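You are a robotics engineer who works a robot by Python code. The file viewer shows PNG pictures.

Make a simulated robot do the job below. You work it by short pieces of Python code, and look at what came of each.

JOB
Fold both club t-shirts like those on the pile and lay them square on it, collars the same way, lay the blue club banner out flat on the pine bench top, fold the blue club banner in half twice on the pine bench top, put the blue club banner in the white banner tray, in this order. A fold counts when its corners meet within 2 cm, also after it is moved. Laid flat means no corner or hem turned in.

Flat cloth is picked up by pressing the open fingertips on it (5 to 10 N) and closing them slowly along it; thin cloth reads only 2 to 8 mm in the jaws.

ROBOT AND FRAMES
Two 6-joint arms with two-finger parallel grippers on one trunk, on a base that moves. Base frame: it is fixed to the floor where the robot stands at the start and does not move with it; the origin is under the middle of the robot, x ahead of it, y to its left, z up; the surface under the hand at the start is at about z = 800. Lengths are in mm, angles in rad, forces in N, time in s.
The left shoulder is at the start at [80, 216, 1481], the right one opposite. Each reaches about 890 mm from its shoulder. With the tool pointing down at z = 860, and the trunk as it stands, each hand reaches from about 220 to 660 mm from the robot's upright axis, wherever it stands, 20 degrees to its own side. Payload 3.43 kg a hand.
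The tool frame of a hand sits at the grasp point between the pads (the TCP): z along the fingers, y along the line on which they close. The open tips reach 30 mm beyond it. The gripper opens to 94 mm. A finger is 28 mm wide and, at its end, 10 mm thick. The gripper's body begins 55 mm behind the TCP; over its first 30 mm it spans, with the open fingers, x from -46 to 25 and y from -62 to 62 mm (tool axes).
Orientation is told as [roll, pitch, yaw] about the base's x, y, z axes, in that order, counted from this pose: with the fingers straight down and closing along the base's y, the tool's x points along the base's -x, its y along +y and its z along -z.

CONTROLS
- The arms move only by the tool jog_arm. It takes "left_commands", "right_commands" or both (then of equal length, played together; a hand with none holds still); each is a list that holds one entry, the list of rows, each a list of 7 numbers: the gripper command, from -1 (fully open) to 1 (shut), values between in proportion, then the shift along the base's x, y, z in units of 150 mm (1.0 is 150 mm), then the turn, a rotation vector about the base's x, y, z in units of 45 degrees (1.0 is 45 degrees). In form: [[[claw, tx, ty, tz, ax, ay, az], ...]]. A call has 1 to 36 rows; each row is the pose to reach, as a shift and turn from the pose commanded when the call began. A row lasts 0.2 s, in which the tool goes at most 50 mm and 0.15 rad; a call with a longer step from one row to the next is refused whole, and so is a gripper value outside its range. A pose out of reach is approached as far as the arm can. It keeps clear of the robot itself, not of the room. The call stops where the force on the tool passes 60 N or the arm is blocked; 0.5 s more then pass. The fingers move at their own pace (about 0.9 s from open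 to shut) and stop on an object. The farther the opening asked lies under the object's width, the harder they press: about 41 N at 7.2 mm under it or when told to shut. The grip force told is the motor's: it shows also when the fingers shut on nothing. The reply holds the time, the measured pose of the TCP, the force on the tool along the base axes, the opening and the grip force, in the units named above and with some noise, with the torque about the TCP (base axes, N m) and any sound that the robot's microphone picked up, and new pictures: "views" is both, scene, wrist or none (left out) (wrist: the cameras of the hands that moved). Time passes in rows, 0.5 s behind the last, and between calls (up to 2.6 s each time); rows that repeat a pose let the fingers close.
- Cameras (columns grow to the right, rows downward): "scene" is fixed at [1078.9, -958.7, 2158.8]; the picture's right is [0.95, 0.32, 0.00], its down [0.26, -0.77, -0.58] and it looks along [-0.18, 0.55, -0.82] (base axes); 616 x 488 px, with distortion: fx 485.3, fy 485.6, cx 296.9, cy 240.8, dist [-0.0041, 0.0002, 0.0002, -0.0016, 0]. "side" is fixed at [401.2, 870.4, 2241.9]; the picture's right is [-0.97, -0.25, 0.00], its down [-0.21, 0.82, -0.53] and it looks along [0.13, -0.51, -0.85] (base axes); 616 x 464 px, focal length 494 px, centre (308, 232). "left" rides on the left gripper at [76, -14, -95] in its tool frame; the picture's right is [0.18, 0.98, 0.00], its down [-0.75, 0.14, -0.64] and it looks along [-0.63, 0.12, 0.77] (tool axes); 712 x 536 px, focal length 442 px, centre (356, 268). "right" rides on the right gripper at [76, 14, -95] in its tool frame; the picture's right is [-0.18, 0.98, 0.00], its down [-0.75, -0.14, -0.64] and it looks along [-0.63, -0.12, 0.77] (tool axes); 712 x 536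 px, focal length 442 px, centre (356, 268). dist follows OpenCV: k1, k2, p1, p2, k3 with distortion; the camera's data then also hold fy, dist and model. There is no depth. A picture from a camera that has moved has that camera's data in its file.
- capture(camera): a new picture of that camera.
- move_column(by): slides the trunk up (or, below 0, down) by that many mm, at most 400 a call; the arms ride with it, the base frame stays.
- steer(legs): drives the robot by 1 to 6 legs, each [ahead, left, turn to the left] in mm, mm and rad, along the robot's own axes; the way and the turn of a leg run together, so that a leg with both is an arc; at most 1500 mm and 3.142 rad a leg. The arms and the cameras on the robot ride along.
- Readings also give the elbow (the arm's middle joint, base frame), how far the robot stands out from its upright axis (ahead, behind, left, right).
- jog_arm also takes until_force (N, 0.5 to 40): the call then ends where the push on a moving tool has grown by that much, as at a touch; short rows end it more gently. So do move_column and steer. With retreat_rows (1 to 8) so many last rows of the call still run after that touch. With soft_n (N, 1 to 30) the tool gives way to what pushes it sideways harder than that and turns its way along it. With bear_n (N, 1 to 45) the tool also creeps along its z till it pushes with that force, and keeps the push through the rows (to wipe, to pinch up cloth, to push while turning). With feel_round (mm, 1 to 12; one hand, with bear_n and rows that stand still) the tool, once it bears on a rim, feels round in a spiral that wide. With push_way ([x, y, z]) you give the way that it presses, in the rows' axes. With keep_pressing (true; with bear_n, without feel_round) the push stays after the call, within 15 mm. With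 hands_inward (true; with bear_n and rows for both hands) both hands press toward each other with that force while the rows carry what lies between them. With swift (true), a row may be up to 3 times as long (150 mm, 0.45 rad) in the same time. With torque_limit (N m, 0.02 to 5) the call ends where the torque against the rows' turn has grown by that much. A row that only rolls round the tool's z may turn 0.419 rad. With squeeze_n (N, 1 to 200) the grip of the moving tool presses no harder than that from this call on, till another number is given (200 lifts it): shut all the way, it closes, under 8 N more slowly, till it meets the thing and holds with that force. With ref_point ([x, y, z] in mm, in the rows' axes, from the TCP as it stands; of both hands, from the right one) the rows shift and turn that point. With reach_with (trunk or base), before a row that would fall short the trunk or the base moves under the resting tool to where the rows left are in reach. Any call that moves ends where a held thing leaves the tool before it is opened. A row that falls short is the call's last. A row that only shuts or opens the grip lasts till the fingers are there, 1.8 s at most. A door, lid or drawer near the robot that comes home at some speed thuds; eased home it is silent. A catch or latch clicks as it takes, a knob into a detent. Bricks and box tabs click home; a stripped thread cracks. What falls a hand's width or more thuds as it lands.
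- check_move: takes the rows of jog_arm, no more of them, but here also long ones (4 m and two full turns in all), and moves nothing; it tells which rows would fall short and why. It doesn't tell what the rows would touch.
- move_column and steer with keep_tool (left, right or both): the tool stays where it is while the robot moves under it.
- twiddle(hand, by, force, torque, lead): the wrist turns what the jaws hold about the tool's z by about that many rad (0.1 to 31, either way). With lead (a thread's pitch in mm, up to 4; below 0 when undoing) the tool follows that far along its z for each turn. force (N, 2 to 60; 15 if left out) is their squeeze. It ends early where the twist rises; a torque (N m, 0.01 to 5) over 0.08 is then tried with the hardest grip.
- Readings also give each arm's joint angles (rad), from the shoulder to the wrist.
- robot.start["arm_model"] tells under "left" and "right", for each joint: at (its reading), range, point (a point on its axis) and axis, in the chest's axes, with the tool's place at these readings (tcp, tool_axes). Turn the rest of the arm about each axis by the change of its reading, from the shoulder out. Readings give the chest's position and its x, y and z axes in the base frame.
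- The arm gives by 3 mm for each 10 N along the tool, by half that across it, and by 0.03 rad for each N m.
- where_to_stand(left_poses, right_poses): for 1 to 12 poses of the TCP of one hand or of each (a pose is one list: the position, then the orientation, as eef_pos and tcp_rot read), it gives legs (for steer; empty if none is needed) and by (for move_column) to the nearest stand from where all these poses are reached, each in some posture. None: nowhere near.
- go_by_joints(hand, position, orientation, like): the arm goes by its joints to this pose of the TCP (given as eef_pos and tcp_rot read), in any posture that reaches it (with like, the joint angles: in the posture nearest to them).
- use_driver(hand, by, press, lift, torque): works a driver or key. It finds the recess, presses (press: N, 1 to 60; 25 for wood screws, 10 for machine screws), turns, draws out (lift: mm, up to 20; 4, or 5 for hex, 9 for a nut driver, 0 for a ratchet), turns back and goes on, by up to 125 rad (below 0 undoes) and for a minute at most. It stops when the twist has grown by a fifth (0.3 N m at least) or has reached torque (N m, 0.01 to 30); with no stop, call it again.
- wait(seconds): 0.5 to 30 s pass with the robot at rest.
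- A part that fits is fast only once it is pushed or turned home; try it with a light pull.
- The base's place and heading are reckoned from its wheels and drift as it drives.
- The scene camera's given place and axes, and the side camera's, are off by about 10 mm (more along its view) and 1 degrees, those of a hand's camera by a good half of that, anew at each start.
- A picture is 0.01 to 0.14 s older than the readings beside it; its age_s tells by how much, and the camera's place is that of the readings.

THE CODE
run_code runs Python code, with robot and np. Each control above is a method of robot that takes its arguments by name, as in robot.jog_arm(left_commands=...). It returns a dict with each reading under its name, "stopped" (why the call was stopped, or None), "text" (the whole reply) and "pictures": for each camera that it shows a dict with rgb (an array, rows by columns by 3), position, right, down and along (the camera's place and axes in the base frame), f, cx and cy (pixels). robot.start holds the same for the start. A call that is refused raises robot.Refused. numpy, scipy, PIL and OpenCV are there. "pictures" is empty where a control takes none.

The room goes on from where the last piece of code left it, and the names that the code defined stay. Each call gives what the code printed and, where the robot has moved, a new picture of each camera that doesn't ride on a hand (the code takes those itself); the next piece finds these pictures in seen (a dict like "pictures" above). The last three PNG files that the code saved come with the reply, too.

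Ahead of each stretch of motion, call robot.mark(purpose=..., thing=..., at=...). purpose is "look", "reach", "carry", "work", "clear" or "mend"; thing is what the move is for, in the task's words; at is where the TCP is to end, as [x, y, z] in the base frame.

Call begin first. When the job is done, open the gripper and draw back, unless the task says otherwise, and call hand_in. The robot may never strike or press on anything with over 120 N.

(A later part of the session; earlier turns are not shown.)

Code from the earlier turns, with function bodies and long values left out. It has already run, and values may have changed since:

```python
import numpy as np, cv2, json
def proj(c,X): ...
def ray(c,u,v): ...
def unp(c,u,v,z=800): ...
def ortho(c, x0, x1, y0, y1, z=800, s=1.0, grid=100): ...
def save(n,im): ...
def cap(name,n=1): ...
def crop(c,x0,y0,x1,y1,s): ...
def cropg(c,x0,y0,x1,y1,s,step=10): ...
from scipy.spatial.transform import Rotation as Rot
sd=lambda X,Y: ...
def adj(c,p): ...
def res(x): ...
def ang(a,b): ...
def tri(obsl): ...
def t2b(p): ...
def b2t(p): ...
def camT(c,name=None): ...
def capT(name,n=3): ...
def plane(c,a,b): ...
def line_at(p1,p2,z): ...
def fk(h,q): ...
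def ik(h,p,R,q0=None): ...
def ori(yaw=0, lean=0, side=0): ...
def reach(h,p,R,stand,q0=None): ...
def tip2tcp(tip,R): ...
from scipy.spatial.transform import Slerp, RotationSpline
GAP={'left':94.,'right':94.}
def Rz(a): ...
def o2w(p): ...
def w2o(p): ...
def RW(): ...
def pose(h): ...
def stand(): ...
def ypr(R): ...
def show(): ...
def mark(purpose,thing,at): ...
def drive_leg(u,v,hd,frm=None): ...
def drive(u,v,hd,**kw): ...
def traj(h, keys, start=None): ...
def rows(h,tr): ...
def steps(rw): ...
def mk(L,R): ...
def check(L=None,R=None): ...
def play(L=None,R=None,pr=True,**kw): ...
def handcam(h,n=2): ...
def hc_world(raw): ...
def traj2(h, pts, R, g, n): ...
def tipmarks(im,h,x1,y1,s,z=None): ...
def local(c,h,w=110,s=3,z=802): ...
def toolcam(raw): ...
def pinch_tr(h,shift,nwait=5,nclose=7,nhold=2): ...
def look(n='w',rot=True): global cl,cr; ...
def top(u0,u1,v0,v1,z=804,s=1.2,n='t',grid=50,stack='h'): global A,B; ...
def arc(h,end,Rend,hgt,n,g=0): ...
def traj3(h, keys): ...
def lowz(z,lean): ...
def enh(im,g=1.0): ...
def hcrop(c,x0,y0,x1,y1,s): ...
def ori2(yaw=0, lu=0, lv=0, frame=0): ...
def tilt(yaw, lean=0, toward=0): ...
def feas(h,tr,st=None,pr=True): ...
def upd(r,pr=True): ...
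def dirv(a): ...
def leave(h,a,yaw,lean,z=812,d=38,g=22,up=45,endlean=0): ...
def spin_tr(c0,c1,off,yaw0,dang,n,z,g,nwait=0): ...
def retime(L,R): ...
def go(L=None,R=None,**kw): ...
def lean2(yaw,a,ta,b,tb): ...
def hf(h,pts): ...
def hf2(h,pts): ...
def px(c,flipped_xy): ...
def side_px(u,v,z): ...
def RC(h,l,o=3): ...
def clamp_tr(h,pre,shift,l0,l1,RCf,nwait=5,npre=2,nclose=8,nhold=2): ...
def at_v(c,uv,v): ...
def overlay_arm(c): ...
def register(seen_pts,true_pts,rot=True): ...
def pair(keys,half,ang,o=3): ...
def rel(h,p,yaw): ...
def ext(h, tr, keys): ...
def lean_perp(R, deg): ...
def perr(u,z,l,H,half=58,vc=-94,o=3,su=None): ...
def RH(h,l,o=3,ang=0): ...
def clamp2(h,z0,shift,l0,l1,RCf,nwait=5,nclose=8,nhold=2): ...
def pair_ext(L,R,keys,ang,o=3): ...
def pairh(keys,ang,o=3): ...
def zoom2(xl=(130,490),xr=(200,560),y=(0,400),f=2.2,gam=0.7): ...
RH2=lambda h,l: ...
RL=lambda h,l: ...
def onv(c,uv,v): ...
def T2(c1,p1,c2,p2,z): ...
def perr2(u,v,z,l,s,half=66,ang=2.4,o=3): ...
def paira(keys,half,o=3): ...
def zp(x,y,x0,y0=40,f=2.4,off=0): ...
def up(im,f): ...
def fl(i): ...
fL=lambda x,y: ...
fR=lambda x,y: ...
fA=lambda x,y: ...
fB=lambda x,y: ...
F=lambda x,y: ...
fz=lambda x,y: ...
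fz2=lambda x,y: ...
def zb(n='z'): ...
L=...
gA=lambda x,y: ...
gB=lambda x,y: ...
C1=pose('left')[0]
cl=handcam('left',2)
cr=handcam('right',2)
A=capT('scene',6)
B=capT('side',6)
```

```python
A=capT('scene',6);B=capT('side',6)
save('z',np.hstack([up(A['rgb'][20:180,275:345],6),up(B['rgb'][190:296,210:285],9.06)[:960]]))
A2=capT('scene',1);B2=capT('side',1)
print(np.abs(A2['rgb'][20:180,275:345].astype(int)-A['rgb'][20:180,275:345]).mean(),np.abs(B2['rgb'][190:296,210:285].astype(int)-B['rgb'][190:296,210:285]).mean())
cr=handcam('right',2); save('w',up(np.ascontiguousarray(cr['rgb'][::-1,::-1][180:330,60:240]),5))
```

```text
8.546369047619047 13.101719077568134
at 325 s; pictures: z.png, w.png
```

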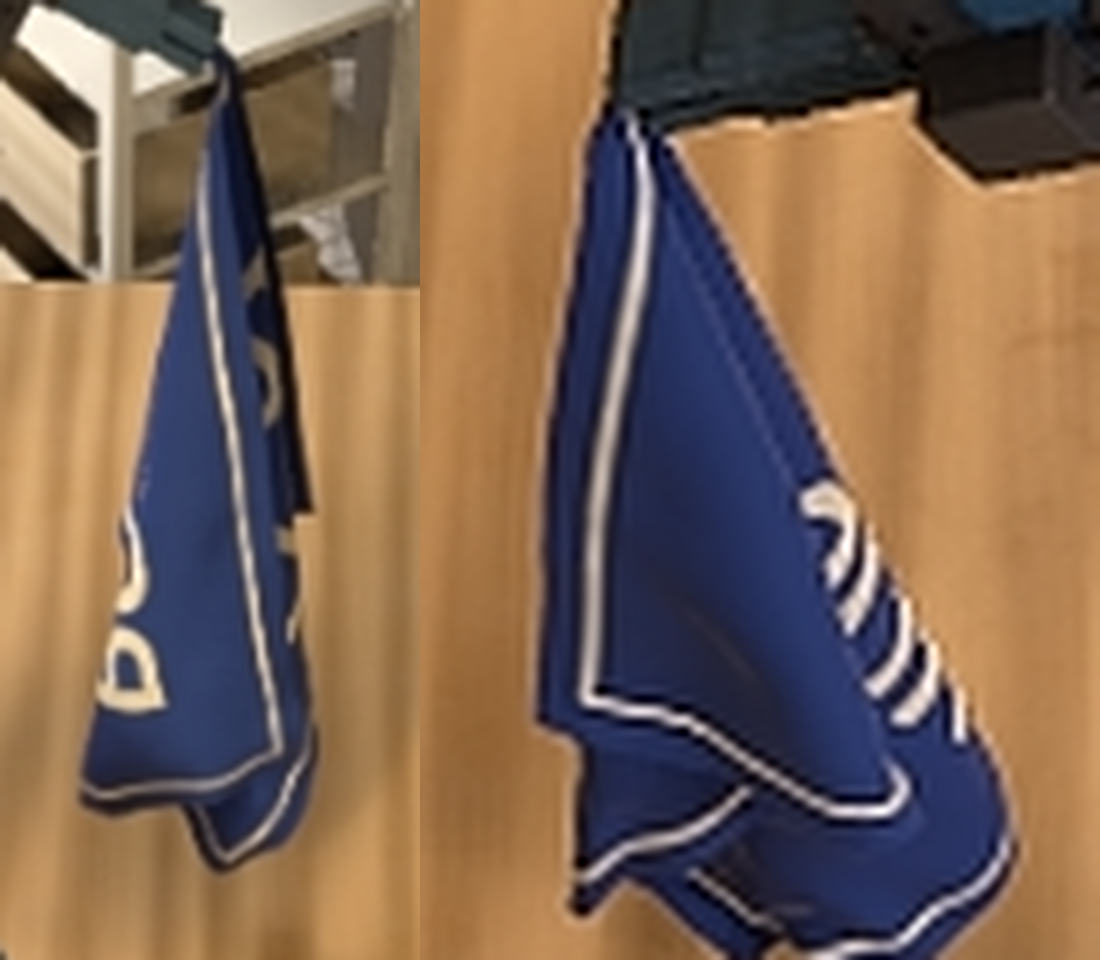

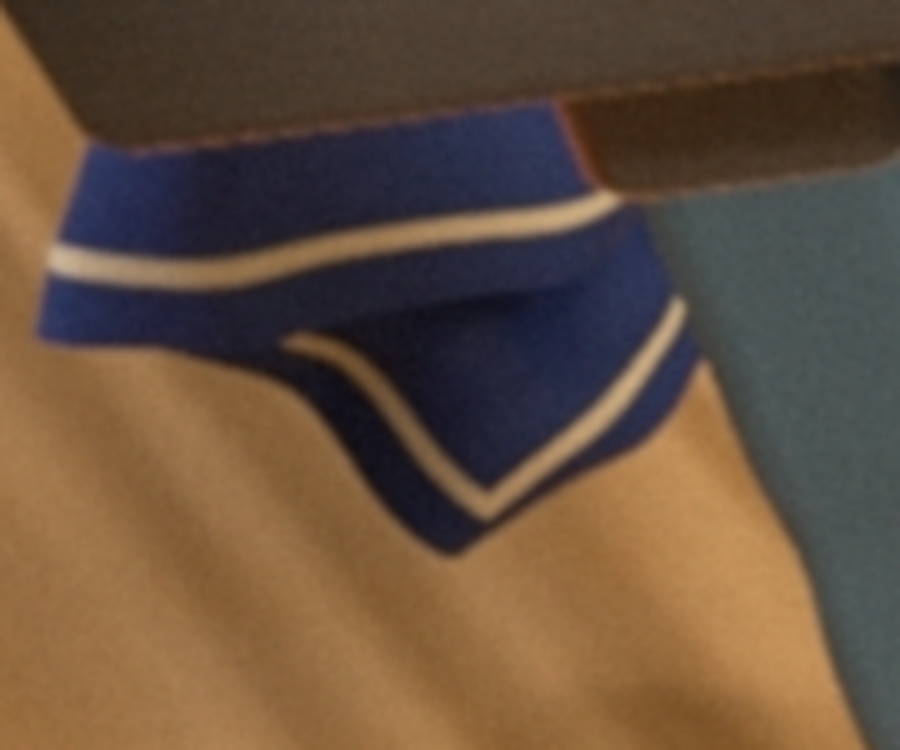

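```python
A=capT('scene',4);B=capT('side',4); A2=capT('scene',4);B2=capT('side',4)
print(np.abs(A2['rgb'][70:180,275:345].astype(int)-A['rgb'][70:180,275:345]).mean(),np.abs(B2['rgb'][210:296,210:285].astype(int)-B['rgb'][210:296,210:285]).mean(),np.abs(A2['rgb'][200:300,275:345].astype(int)-A['rgb'][200:300,275:345]).mean())
save('z',np.hstack([up(A2['rgb'][90:180,275:345],10),up(B2['rgb'][210:300,210:285],10)]))
cr=handcam('right',2); save('w',up(np.ascontiguousarray(cr['rgb'][::-1,::-1][180:330,60:240]),5))
```

```text
0.472987012987013 0.4308010335917313 0.4693809523809524
at 327 s; pictures: z.png, w.png
```

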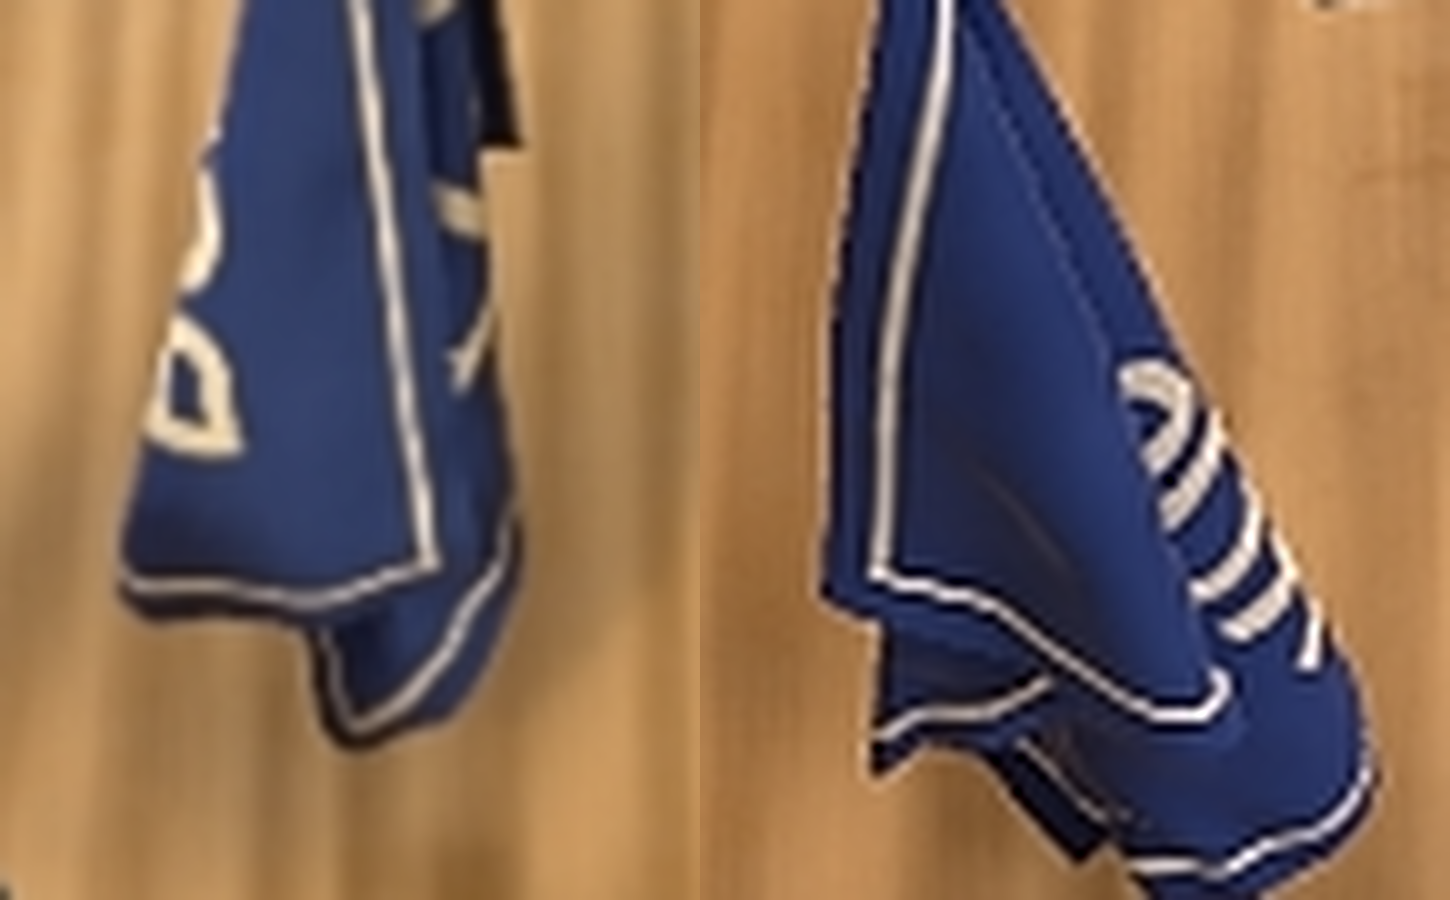

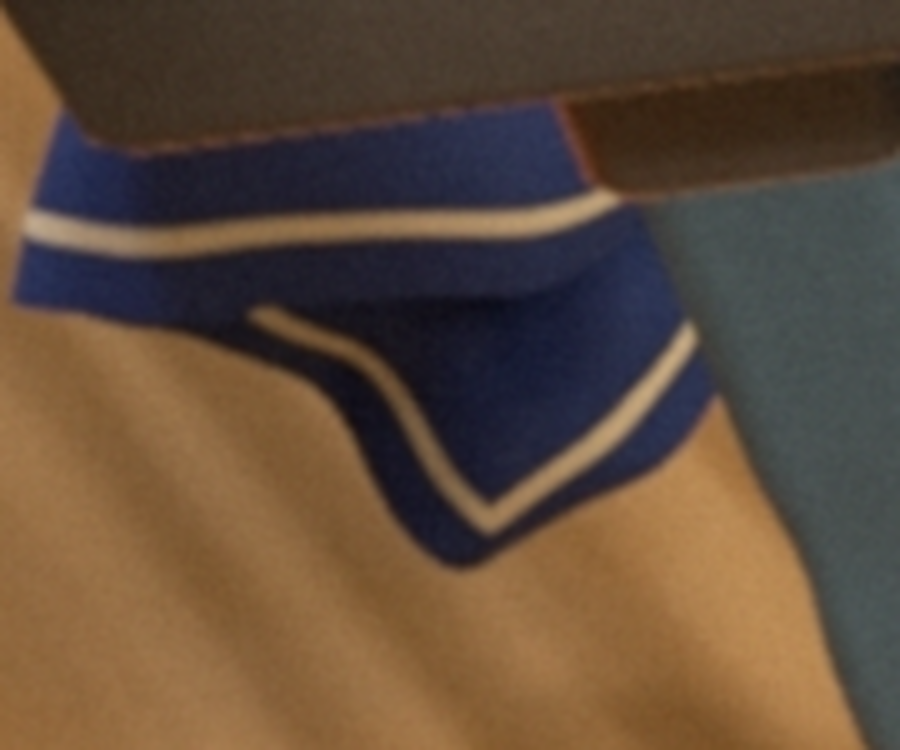

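```python
A,B=A2,B2
gA=lambda x,y:(275+(x-4.5)/10,90+(y-4.5)/10); gB=lambda x,y:(210+(x-700-4.5)/10,210+(y-4.5)/10); gR=lambda x,y:F(60+(x-2)/5,180+(y-2)/5)
C1=pose('left')[0]
def T(n,*o):
    X,e=tri(list(o)); print(n,X.round(),e,np.linalg.norm(X-C1).round()); return X
T('C4',(A,gA(524,148)),(B,gB(820,598)))
T('C2?',(A,gA(472,575)),(B,gB(1080,865)))
T('C2 stripe?',(A,gA(438,570)),(B,gB(1100,818)))
T('C3 stripe',(A,gA(355,732)),(cr,gR(490,532)))
T('near fold of bottom stripe',(A,gA(122,580)),(cr,gR(25,220)))
T('fold',(A,gA(520,530)),(B,gB(877,778)))
# bottom stripe of the C2 sheet: match by epipolar search
Rp=np.array([(25,222),(80,237),(140,243),(220,235),(300,226),(400,222),(480,225),(540,222),(600,203)],float)
Ap=np.array([(125,582),(160,587),(200,590),(260,598),(310,603),(345,595),(390,578),(435,565)],float)
from scipy.interpolate import interp1d
Af=interp1d(np.arange(len(Ap)),Ap,axis=0)(np.linspace(0,len(Ap)-1,200))
for r in Rp:
    res=[tri([(cr,gR(*r)),(A,gA(*a))]) for a in Af]; i=int(np.argmin([sum(e) for X,e in res])); print(r,Af[i].round(),res[i][0].round(),res[i][1])
d=ray(A,*gA(438,570))
for z in (930,940,950,960,970):
    X=unp(A,*gA(438,570),z=z); print(X.round(),np.linalg.norm(X-C1).round(),((proj(B,X)-[210,210])*10+[704.5,4.5]).round(),((np.array([711,535])-proj(cr,X)-[60,180])*5).round())
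```

```text
C4 [ 833.   78. 1083.] [0.0, 0.0] 295.0
C2? [804.  70. 892.] [5.6, 6.9] 480.0
C2 stripe? [793.  61. 903.] [4.8, 5.9] 467.0
C3 stripe [783.  26. 853.] [0.9, 3.0] 518.0
near fold of bottom stripe [695.  41. 920.] [0.5, 2.4] 455.0
fold [839.  57. 930.] [0.1, 0.1] 446.0
[ 25. 222.] [125. 582.] [696.  42. 919.] [3.0, 0.7]
[ 80. 237.] [135. 583.] [701.  36. 921.] [0.0, 0.0]
[140. 243.] [162. 587.] [711.  36. 919.] [0.1, 0.0]
[220. 235.] [193. 589.] [722.  31. 923.] [0.1, 0.0]
[300. 226.] [221. 593.] [732.  24. 928.] [0.1, 0.0]
[400. 222.] [265. 598.] [747.  18. 931.] [0.0, 0.0]
[480. 225.] [307. 603.] [762.  17. 931.] [0.1, 0.0]
[540. 222.] [421. 569.] [805.  62. 905.] [0.0, 0.0]
[600. 203.] [435. 565.] [809.  51. 917.] [0.9, 0.3]
[809.  35. 930.] 442.0 [978. 707.] [646. 176.]
[809.  25. 940.] 433.0 [976. 660.] [680. 157.]
[808.  15. 950.] 423.0 [974. 613.] [715. 137.]
[808.   4. 960.] 415.0 [973. 566.] [752. 117.]
[807.  -6. 970.] 406.0 [971. 519.] [791.  96.]
at 327 s; pictures: none, as the robot has not moved
```

```python
st=stand(); print(pose('left')[0])
def rotz(R,a): return Rz(np.radians(a))@R
RL0=pose('left')[1]
for th,pl in((-80,(660,-20,1365)),(-95,(660,-20,1365)),(-90,(690,-30,1365))):
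    Rl=rotz(tilt(85,60,170),th); c2=np.array(pl)+Rz(np.radians(th))@np.array([55,-43,-433.]); hd=172+th
    Rr=tilt(hd,70,hd+180); t=Rr[:,2]
    L=traj3('left',[(16,pl,Rl,0)]); R=traj3('right',[(16,c2-75*t+[0,0,15],Rr,40)])
    print(th,c2.round(),hd); feas('left',L); feas('right',R)
    R2=ext('right',R,[(4,c2+25*t+[0,0,15],Rr,40)]); L2=L+[L[-1]]*4
    print(robot.check_move(**mk(*retime(L2,R2)))['text'][:300])
```

```text
[ 766.88032306   51.35600382 1369.83179806]
-80 [627. -82. 932.] 92
left err 13.3 at 15 qmin [-0.19  0.8   0.    1.88  0.06 -2.01  1.23] qmax [ 0.05  0.89  0.    2.24  1.41 -1.91  1.64]
right err 0.0 at 15 qmin [ 0.09  0.14  0.    1.46  0.14 -1.9  -1.53] qmax [ 0.28  0.25  0.    2.28  1.25 -1.84 -1.01]
left hand would fall short: row 15, 16, 17, 18, 19, 20 (row 15: joint 5 at its end (1 is at the shoulder); short by 4.0 mm and 0.052 rad; no clear posture reaches the last pose from here; it does with the base 0.0 mm ahead and 100.0 to the left; it does with the tool turned by [-0.244, -0.087, 0.017
-95 [612. -71. 932.] 77
left err 32.7 at 15 qmin [-0.18  0.8   0.    1.71  0.08 -2.01  1.07] qmax [ 0.08  0.92  0.    2.23  1.55 -1.91  1.64]
right err 0.0 at 11 qmin [ 0.08 -0.01  0.    1.78  0.13 -1.89 -1.39] qmax [ 0.27  0.15  0.    2.29  1.23 -1.67 -1.  ]
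left hand would fall short: row 13, 14, 15, 16, 17, 18, 19, 20 (row 13: joint 5 at its end (1 is at the shoulder); short by 3.0 mm and 0.052 rad; no clear posture reaches the last pose from here; it does with the base 0.0 mm ahead and 200.0 to the left; it does with the tool turned by [-0.262, -0.01
-90 [647. -85. 932.] 82
left err 21.4 at 15 qmin [-0.19  0.81  0.    1.63  0.07 -2.01  1.03] qmax [ 0.05  0.97  0.    2.22  1.44 -1.91  1.64]
right err 0.0 at 11 qmin [ 0.09  0.11  0.    1.57  0.14 -1.89 -1.45] qmax [ 0.28  0.17  0.    2.28  1.24 -1.73 -1.  ]
left hand would fall short: row 15, 16, 17, 18, 19, 20 (row 15: joint 5 at its end (1 is at the shoulder); short by 5.0 mm and 0.105 rad; no clear posture reaches the last pose from here; it does with the base 0.0 mm ahead and 100.0 to the left; it does with the tool turned by [-0.262, -0.035, 0.017
at 327 s; pictures: scene, side
```

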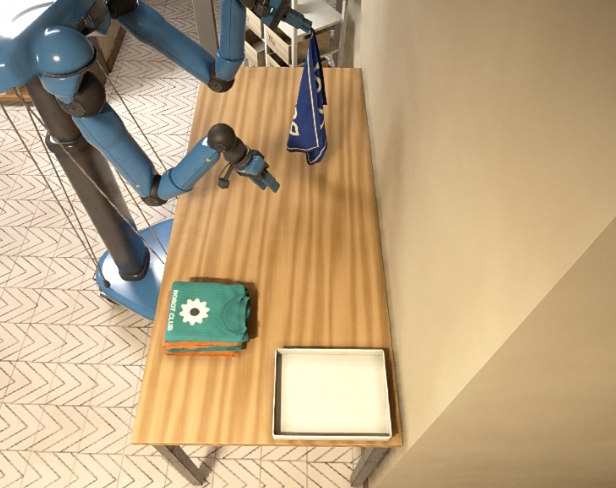

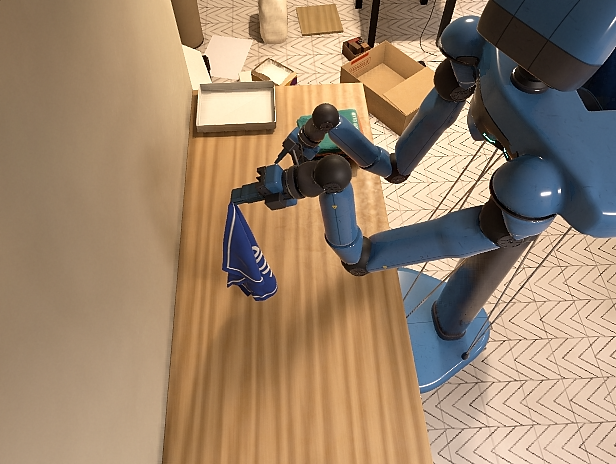

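```python
for th,pl,l in((-80,(690,-80,1365),72),(-85,(680,-100,1360),72),(-75,(700,-70,1360),68)):
    Rl=rotz(tilt(85,l,170),th); c2=np.array(pl)+Rz(np.radians(th))@np.array([55,-43,-433.]); hd=172+th
    Rr=tilt(hd,70,hd+180); t=Rr[:,2]
    L=traj3('left',[(16,pl,Rl,0)]); R=traj3('right',[(16,c2-90*t+[0,0,15],Rr,40)])
    print(th,c2.round(),hd); feas('left',L); feas('right',R)
    R2=ext('right',R,[(4,c2+25*t+[0,0,15],Rr,40)]); L2=L+[L[-1]]*4
    print(robot.check_move(**mk(*retime(L2,R2)))['text'][:300])
```

```text
-80 [ 657. -142.  932.] 92
left err 0.0 at 15 qmin [-0.2   0.77  0.    1.76  0.05 -1.89  1.12] qmax [-0.02  0.86  0.    2.23  1.37 -1.78  1.65]
right err 0.0 at 14 qmin [ 0.11  0.17  0.    1.24  0.15 -1.98 -1.64] qmax [ 0.39  0.41  0.    2.27  1.22 -1.88 -1.02]
every row is in reach
-85 [ 642. -159.  927.] 87
left err 0.0 at 15 qmin [-0.2   0.77  0.    1.72  0.06 -1.89  1.08] qmax [-0.04  0.87  0.    2.23  1.4  -1.78  1.65]
right err 0.0 at 14 qmin [ 0.11  0.15  0.    1.37  0.15 -1.97 -1.59] qmax [ 0.45  0.31  0.    2.28  1.24 -1.86 -1.02]
every row is in reach
-75 [ 673. -134.  927.] 97
left err 0.0 at 15 qmin [-0.2   0.79  0.    1.79  0.05 -1.9   1.17] qmax [-0.02  0.87  0.    2.22  1.28 -1.82  1.65]
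right err 0.0 at 14 qmin [ 0.11  0.17  0.    1.02  0.15 -1.99 -1.75] qmax [ 0.35  0.54  0.    2.27  1.18 -1.88 -1.02]
every row is in reach
at 327 s; pictures: scene, side
```

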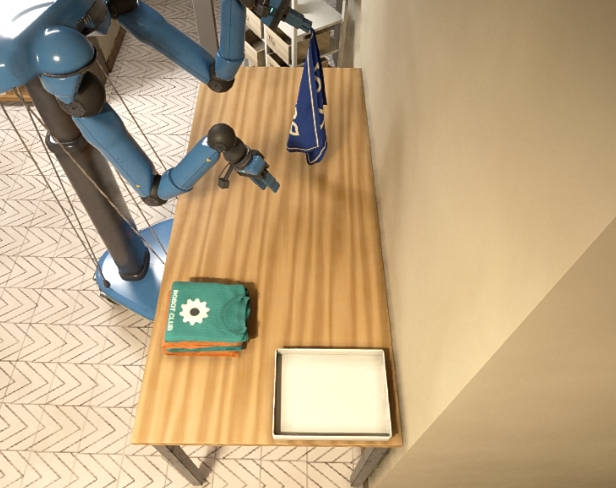

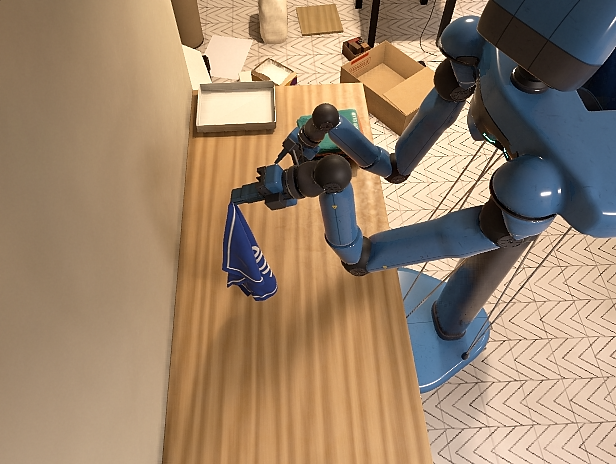

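```python
def ease(tr_keys,h,n):
    # one smooth move with soft start and stop
    p0,R0_=pose(h); p1,R1,g1=tr_keys; s=(1-np.cos(np.pi*np.arange(1,n+1)/n))/2
    RR=Slerp([0,1],Rot.from_matrix(np.array([R0_,R1])))(s).as_matrix()
    return [(p0+(np.array(p1,float)-p0)*x,RR[i],GAP[h]+(g1-GAP[h])*x) for i,x in enumerate(s)]
th=-85; pl=np.array([680,-85,1360.]); Rl=rotz(tilt(85,72,170),th); c2=pl+Rz(np.radians(th))@np.array([55,-43,-433.]); hd=86
Rr=tilt(hd,72,hd+180); t=Rr[:,2]
L=ease((pl,Rl,0),'left',18); R=ease((c2-95*t+[0,0,10],Rr,44),'right',18)
feas('left',L); feas('right',R)
mark('reach','blue club banner',c2)
go(L,R)
def shot(n='z',a=(40,260,220,330),b=(140,290,215,320)):
    global A,B,cl,cr
    A=capT('scene',3);B=capT('side',3); cl=handcam('left',1); cr=handcam('right',2)
    ia=up(A['rgb'][a[0]:a[1],a[2]:a[3]],900/(a[1]-a[0])); ib=up(B['rgb'][b[0]:b[1],b[2]:b[3]],900/(b[1]-b[0]))
    save(n,np.hstack([ia[:895],ib[:895]])); save('w',np.hstack([cl['rgb'][::-1,::-1],cr['rgb'][::-1,::-1]]))
shot()
```

```text
left err 0.0 at 16 qmin [-0.22  0.77  0.    1.72 -0.04 -1.89  1.08] qmax [-0.01  0.87  0.    2.23  1.43 -1.78  1.66]
right err 0.0 at 3 qmin [ 0.07  0.14  0.    1.36  0.06 -1.94 -1.61] qmax [ 0.44  0.29  0.    2.29  1.26 -1.84 -1.  ]
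left tip [ 679.7  -82.7 1359.4] ori [ -3.4  -4.9 -71.9] gap 2.0 grip 5.0 F [ 5.1 -0.3 -1.3] q [-0.06  0.87  0.    1.71  1.43 -1.85  1.08]
right tip [ 635.6 -231.5  966.4] ori [86.5 71.9 -0.7] gap 43.6 grip 0.0 F [ 4.2 -1.3  0.4] q [ 0.44  0.29  0.    1.36  1.26 -1.93 -1.61]
t 331.3 stand [ 120.1  -47.7    0.5 1386.8] stopped None
at 331 s; pictures: scene, side, z.png, w.png
```

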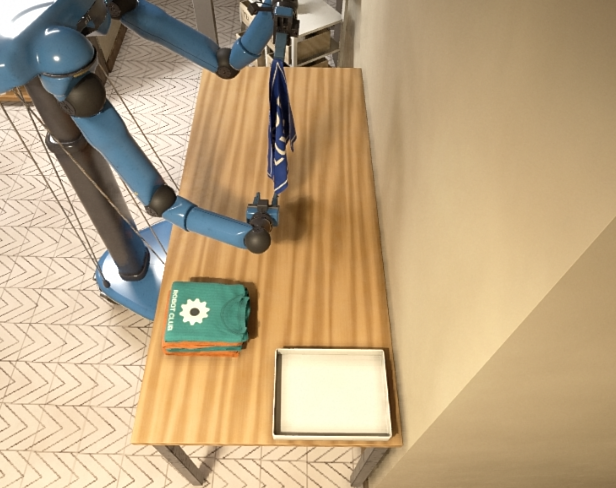

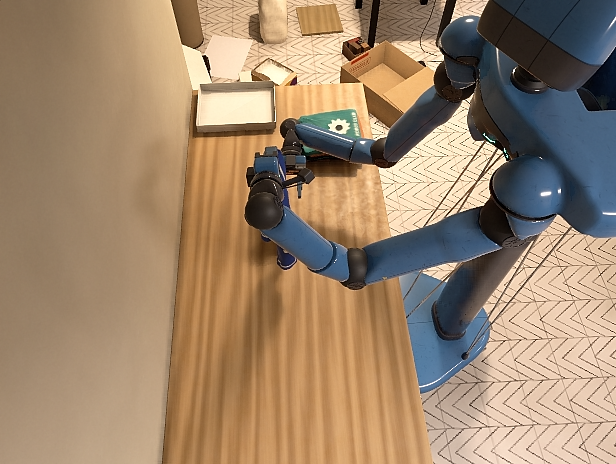

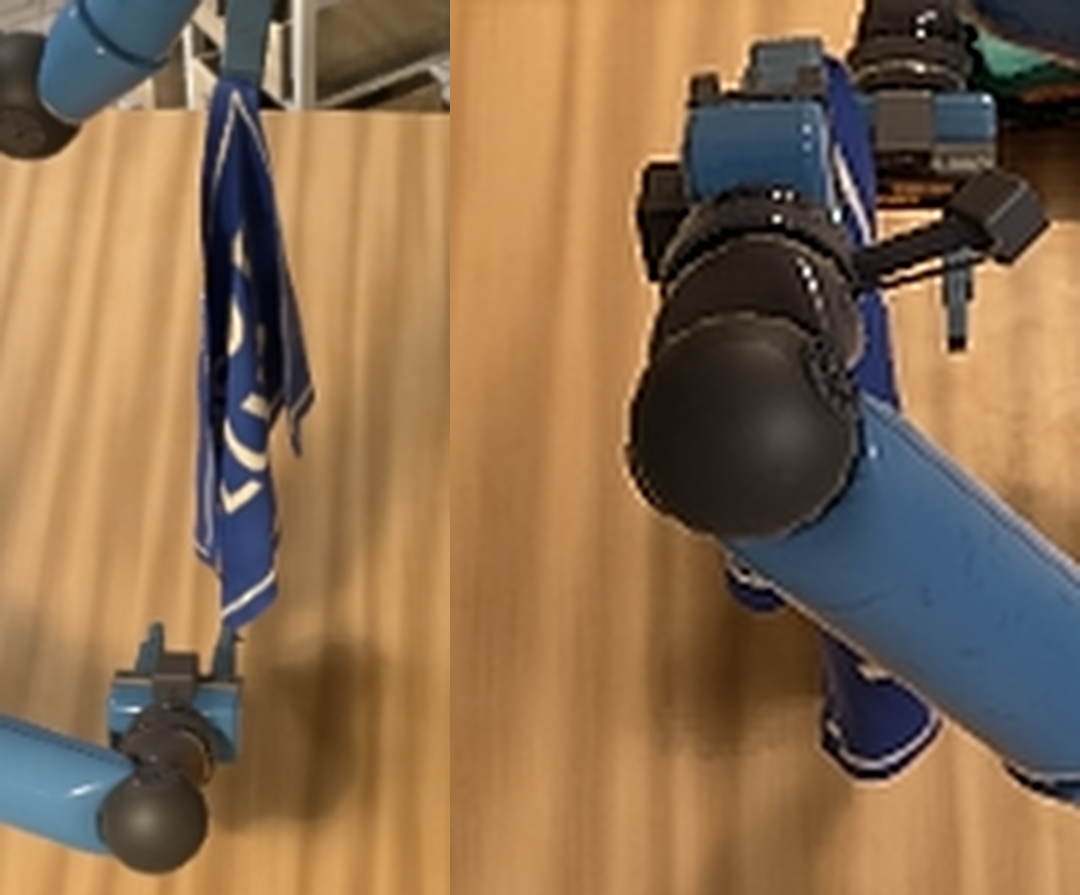

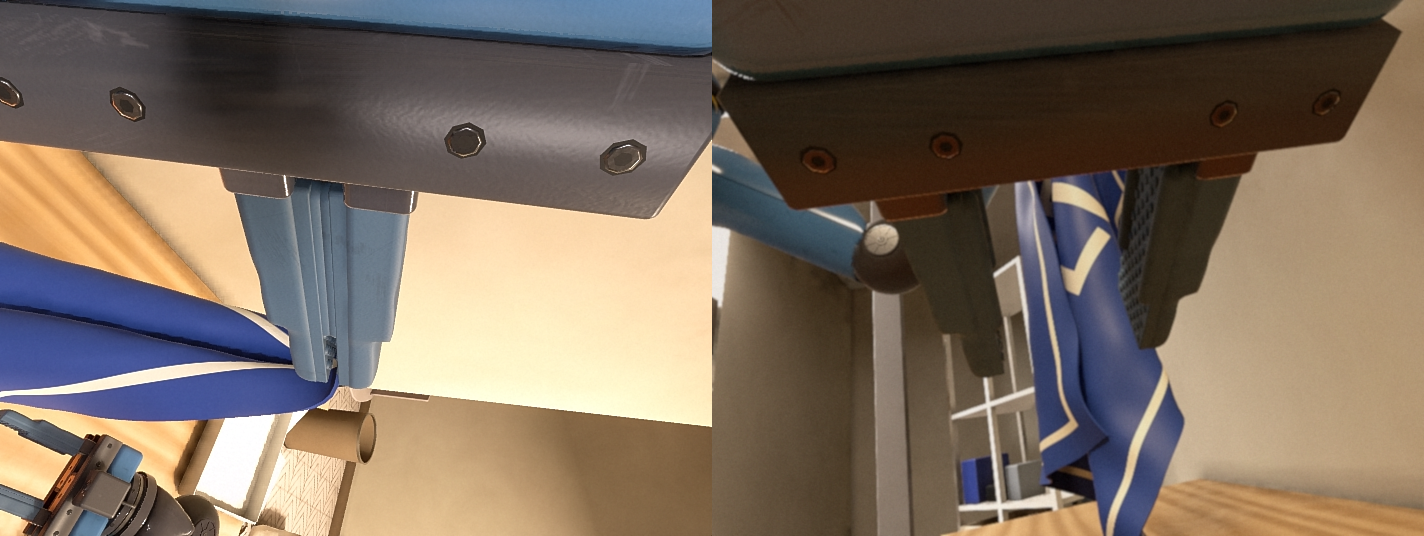

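```python
cr0=handcam('right',1)
upd(robot.wait(seconds=1.5)); A=capT('scene',4); cr=handcam('right',3); B=capT('side',2)
save('z',np.hstack([up(np.ascontiguousarray(cr0['rgb'][::-1,::-1][236:536,280:500]),3),up(np.ascontiguousarray(cr['rgb'][::-1,::-1][236:536,280:500]),3),up(A['rgb'][120:210,255:305],10)]))
```

```text
| left_mean force: [4.97, 1.13, -1.27] | right_mean force: [4.4, -0.01, 0.22]
at 334 s; pictures: scene, side, z.png
```

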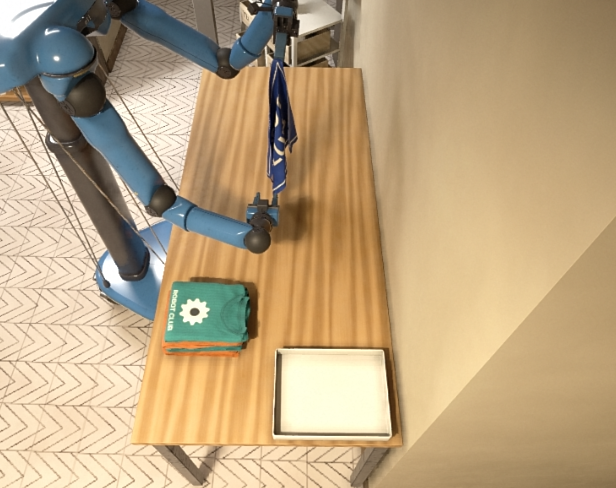

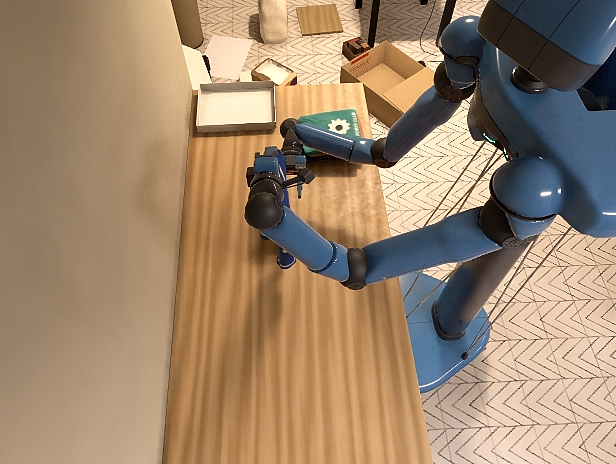

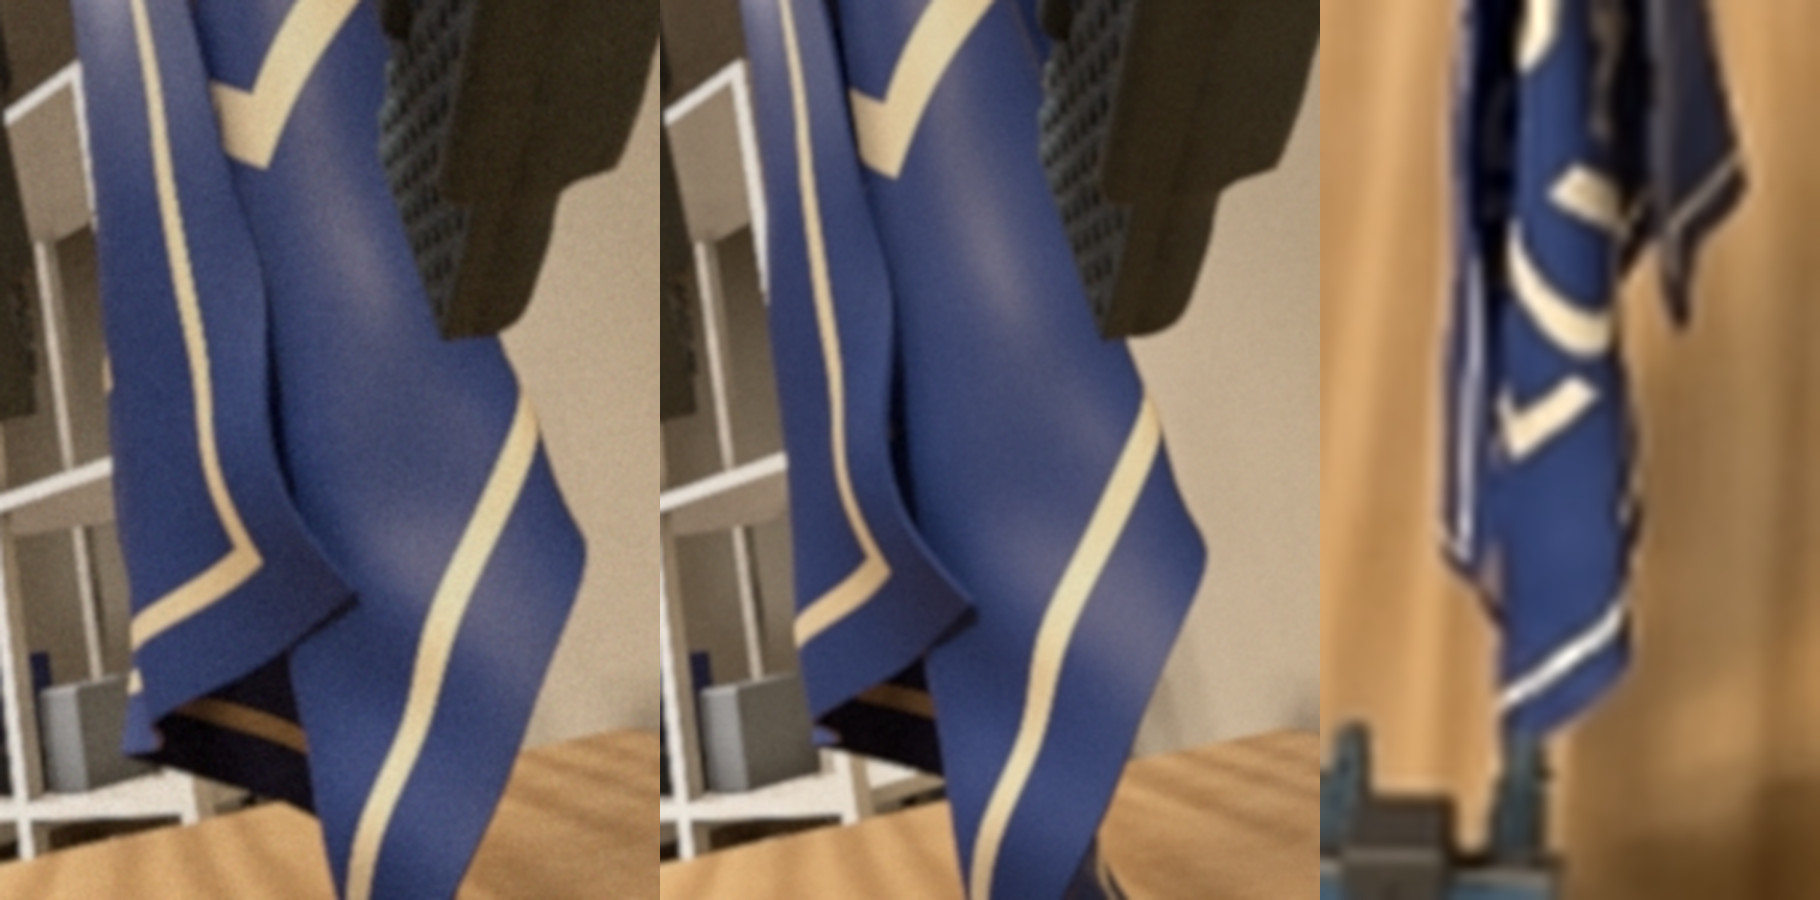

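```python
gR=lambda x,y:F(280+(x-660-1)/3,236+(y-1)/3); gA=lambda x,y:(255+(x-1320-4.5)/10,120+(y-4.5)/10)
C1=pose('left')[0]
sc2=T('C2 stripe corner',(cr,gR(888,572)),(A,gA(1468,563)))
T('C2 tip',(cr,gR(977,607)),(A,gA(1502,590)))
T('letter',(cr,gR(895,178)),(A,gA(1512,460)))
T('C3 sheet edge',(cr,gR(1207,552)),(A,gA(1632,670)))
T('C3 sheet stripe',(cr,gR(1153,410)),(A,gA(1620,618)))
T('C3 sheet stripe2',(cr,gR(1050,640)),(A,gA(1555,665)))
p,R=pose('right'); print(p,R[:,2].round(2),R[:,1].round(2),cr['position'].round())
for X in (sc2,):
    print('tool frame',(R.T@(X-p)).round())
for s in (140,155,170,185,200,215,230,245):
    X=cr['position']+ray(cr,*gR(977,607))*s; print(s,X.round(),np.linalg.norm(X-sc2).round(),((proj(A,X)-[255,120])*10+[1324.5,4.5]).round())
```

```text
C2 stripe corner [ 644. -117.  938.] [6.4, 1.1] 424.0
C2 tip [ 657. -123.  930.] [9.4, 1.5] 432.0
letter [ 659. -135. 1008.] [0.8, 0.1] 356.0
C3 sheet edge [ 696. -155.  930.] [1.7, 0.2] 436.0
C3 sheet stripe [ 693. -154.  954.] [0.6, 0.1] 412.0
C3 sheet stripe2 [ 669. -146.  921.] [2.1, 0.3] 443.0
[ 635.56363377 -231.52483837  966.3834653 ] [ 0.07  0.95 -0.31] [-1.    0.07 -0.  ] [ 611. -378.  928.]
tool frame [ -9.  -0. 118.]
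140 [ 639. -241.  928.] 124.0 [1448.  868.]
155 [ 642. -226.  928.] 109.0 [1459.  833.]
170 [ 644. -211.  928.] 95.0 [1469.  798.]
185 [ 647. -196.  928.] 80.0 [1480.  764.]
200 [ 650. -182.  929.] 66.0 [1490.  730.]
215 [ 653. -167.  929.] 52.0 [1501.  696.]
230 [ 656. -152.  929.] 38.0 [1511.  663.]
245 [ 659. -138.  929.] 27.0 [1521.  630.]
at 334 s; pictures: none, as the robot has not moved
```

```python
cr1=cr
Rr=tilt(88,72,268)
R=ease((np.array([636,-165,968.]),Rr,30),'right',6)
feas('right',R); go(None,R)
cr=handcam('right',3); A=capT('scene',4); cl=handcam('left',2)
save('z',np.hstack([up(np.ascontiguousarray(cr['rgb'][::-1,::-1][176:536,220:520]),2.5),up(A['rgb'][120:210,255:305],10),up(np.ascontiguousarray(cl['rgb'][::-1,::-1][236:536,0:160]),3)]))
```

```text
right err 0.0 at 2 qmin [ 0.3   0.25  0.    1.36  1.26 -1.93 -1.6 ] qmax [ 0.43  0.29  0.    1.43  1.27 -1.84 -1.55]
left tip [ 679.7  -82.5 1359.5] ori [ -3.4  -4.9 -71.9] gap 2.0 grip 5.5 F [ 5.  -0.3 -1.3] q [-0.06  0.87  0.    1.71  1.43 -1.85  1.08]
right tip [ 636.  -165.1  968.1] ori [87.2 71.8  0.7] gap 30.7 grip 0.0 F [ 4.  -1.8  1.9] q [ 0.29  0.25  0.    1.43  1.27 -1.84 -1.54]
t 335.0 stand [ 120.1  -47.7    0.5 1386.8] stopped None
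at 335 s; pictures: scene, side, z.png
```

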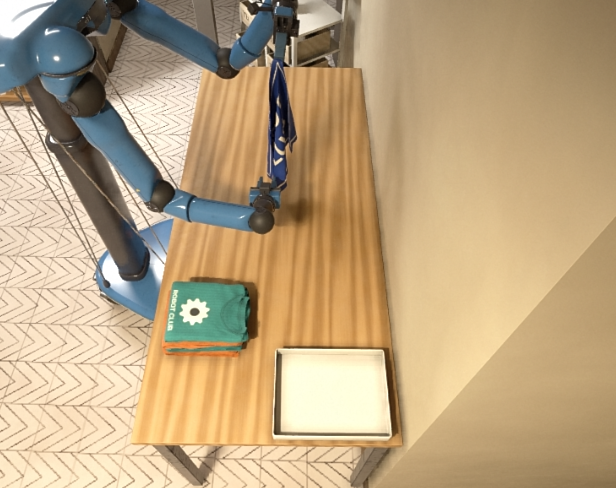

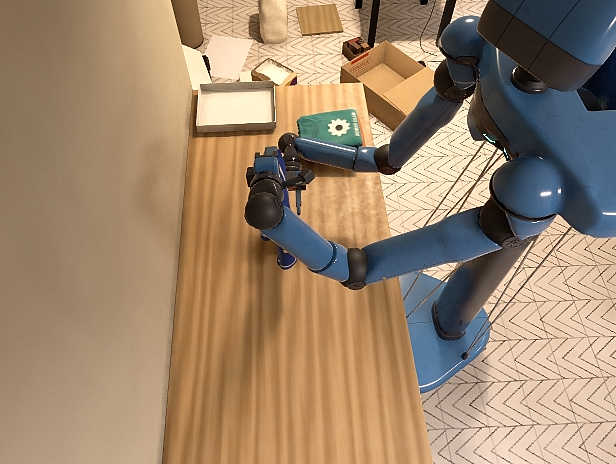

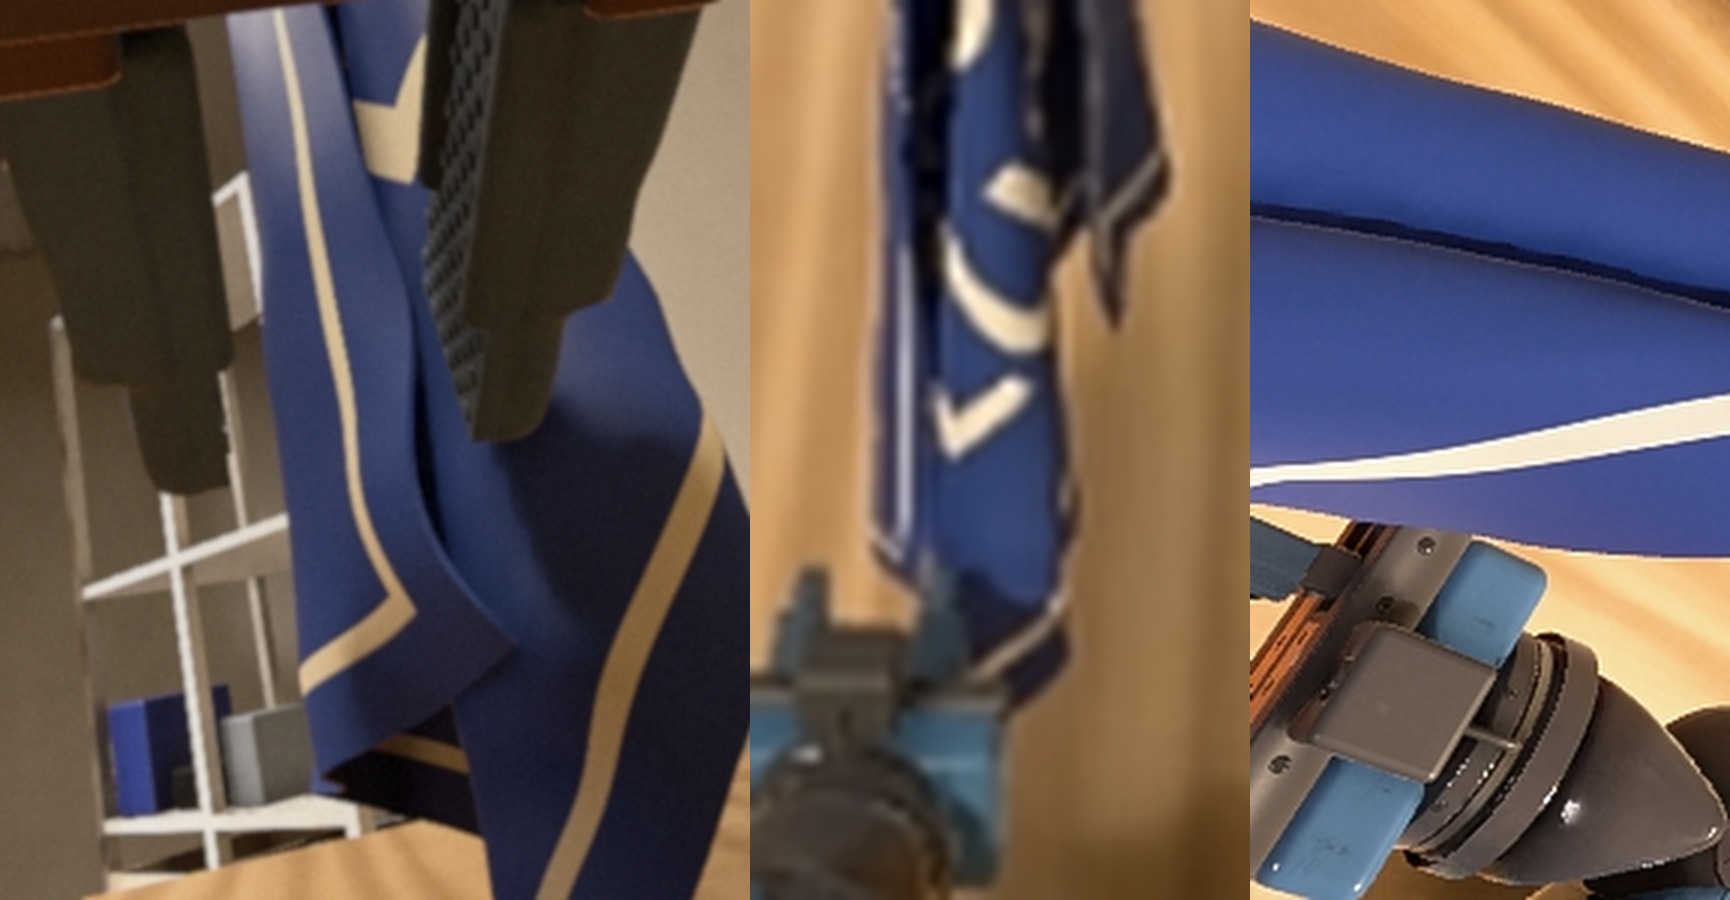

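```python
g2=lambda x,y:F(220+(x-0.75)/2.5,176+(y-0.75)/2.5)
print(cr['position'].round())
for n,a,b in(('stripe corner',(888,572),(415,610)),('tip',(977,607),(517,645)),('letter',(895,178),(412,182)),('edge kink',(890,290),(410,300)),('c3 stripe',(1153,410),(708,420))):
    T(n,(cr1,gR(*a)),(cr,g2(*b)))
for n,b,v in(('stripe corner',(415,610),-118),('tip',(517,645),-126),('edge',(440,545),-128),('edge',(415,470),-130),('edge',(412,380),-130),('edge',(410,300),-130),('edge',(375,190),-130),('letter',(412,182),-135),('stripe',(352,470),-114),('stripe',(335,340),-114)):
    print(n,onv(cr,g2(*b),v).round())
cr=handcam('right',3); A=capT('scene',4)
save('z',np.hstack([up(np.ascontiguousarray(cr['rgb'][::-1,::-1][176:536,220:520]),2.5),up(A['rgb'][120:210,255:305],10)]))
```

```text
[ 617. -312.  930.]
stripe corner [ 637. -194.  935.] [0.4, 0.6] 441.0
tip [ 653. -169.  929.] [0.7, 0.9] 440.0
letter [ 660. -139. 1006.] [2.0, 2.6] 358.0
edge kink [ 654. -145.  983.] [2.0, 2.6] 382.0
c3 stripe [ 691. -159.  954.] [0.1, 0.1] 413.0
stripe corner [ 650. -118.  937.]
tip [ 664. -126.  929.]
edge [ 654. -128.  946.]
edge [ 652. -130.  958.]
edge [ 655. -130.  973.]
edge [ 658. -130.  987.]
edge [ 656. -130. 1009.]
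letter [ 662. -135. 1008.]
stripe [ 644. -114.  962.]
stripe [ 646. -114.  987.]
at 335 s; pictures: z.png
```

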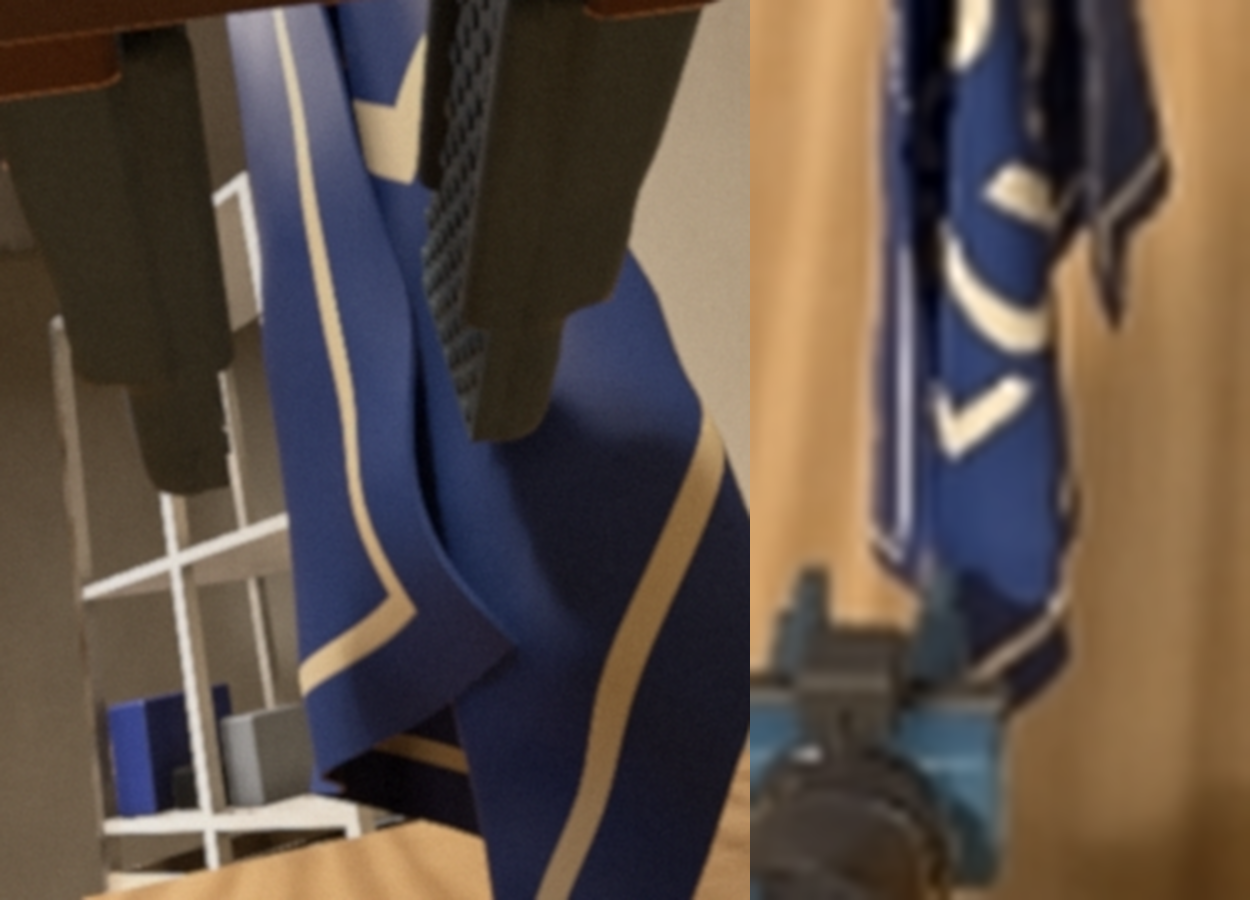

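```python
Rr=tilt(91,72,271)
R=traj3('right',[(3,(653,-154,964),Rr,30),(5,(652,-135,959),Rr,30),(7,(641,-119,952),Rr,30),(9,(637,-108,946),Rr,30)])
go(None,R)
def zr():
    global cr,A
    cr=handcam('right',3); A=capT('scene',4)
    save('z',np.hstack([up(np.ascontiguousarray(cr['rgb'][::-1,::-1][176:536,200:560]),2.5),up(A['rgb'][120:210,255:305],10)]))
zr()
```

```text
left tip [ 679.7  -82.5 1359.5] ori [ -3.4  -4.9 -71.9] gap 2.0 grip 5.3 F [ 4.8 -0.3 -1.9] q [-0.06  0.87  0.    1.71  1.43 -1.85  1.08]
right tip [ 637.1 -108.7  946. ] ori [91.1 72.4 -0.1] gap 30.7 grip 0.1 F [ 2.8 -2.3  1.4] q [ 0.16  0.25  0.    1.35  1.26 -1.74 -1.6 ]
t 337.2 stand [ 120.1  -47.7    0.5 1386.9] stopped None
at 337 s; pictures: scene, side, z.png
```

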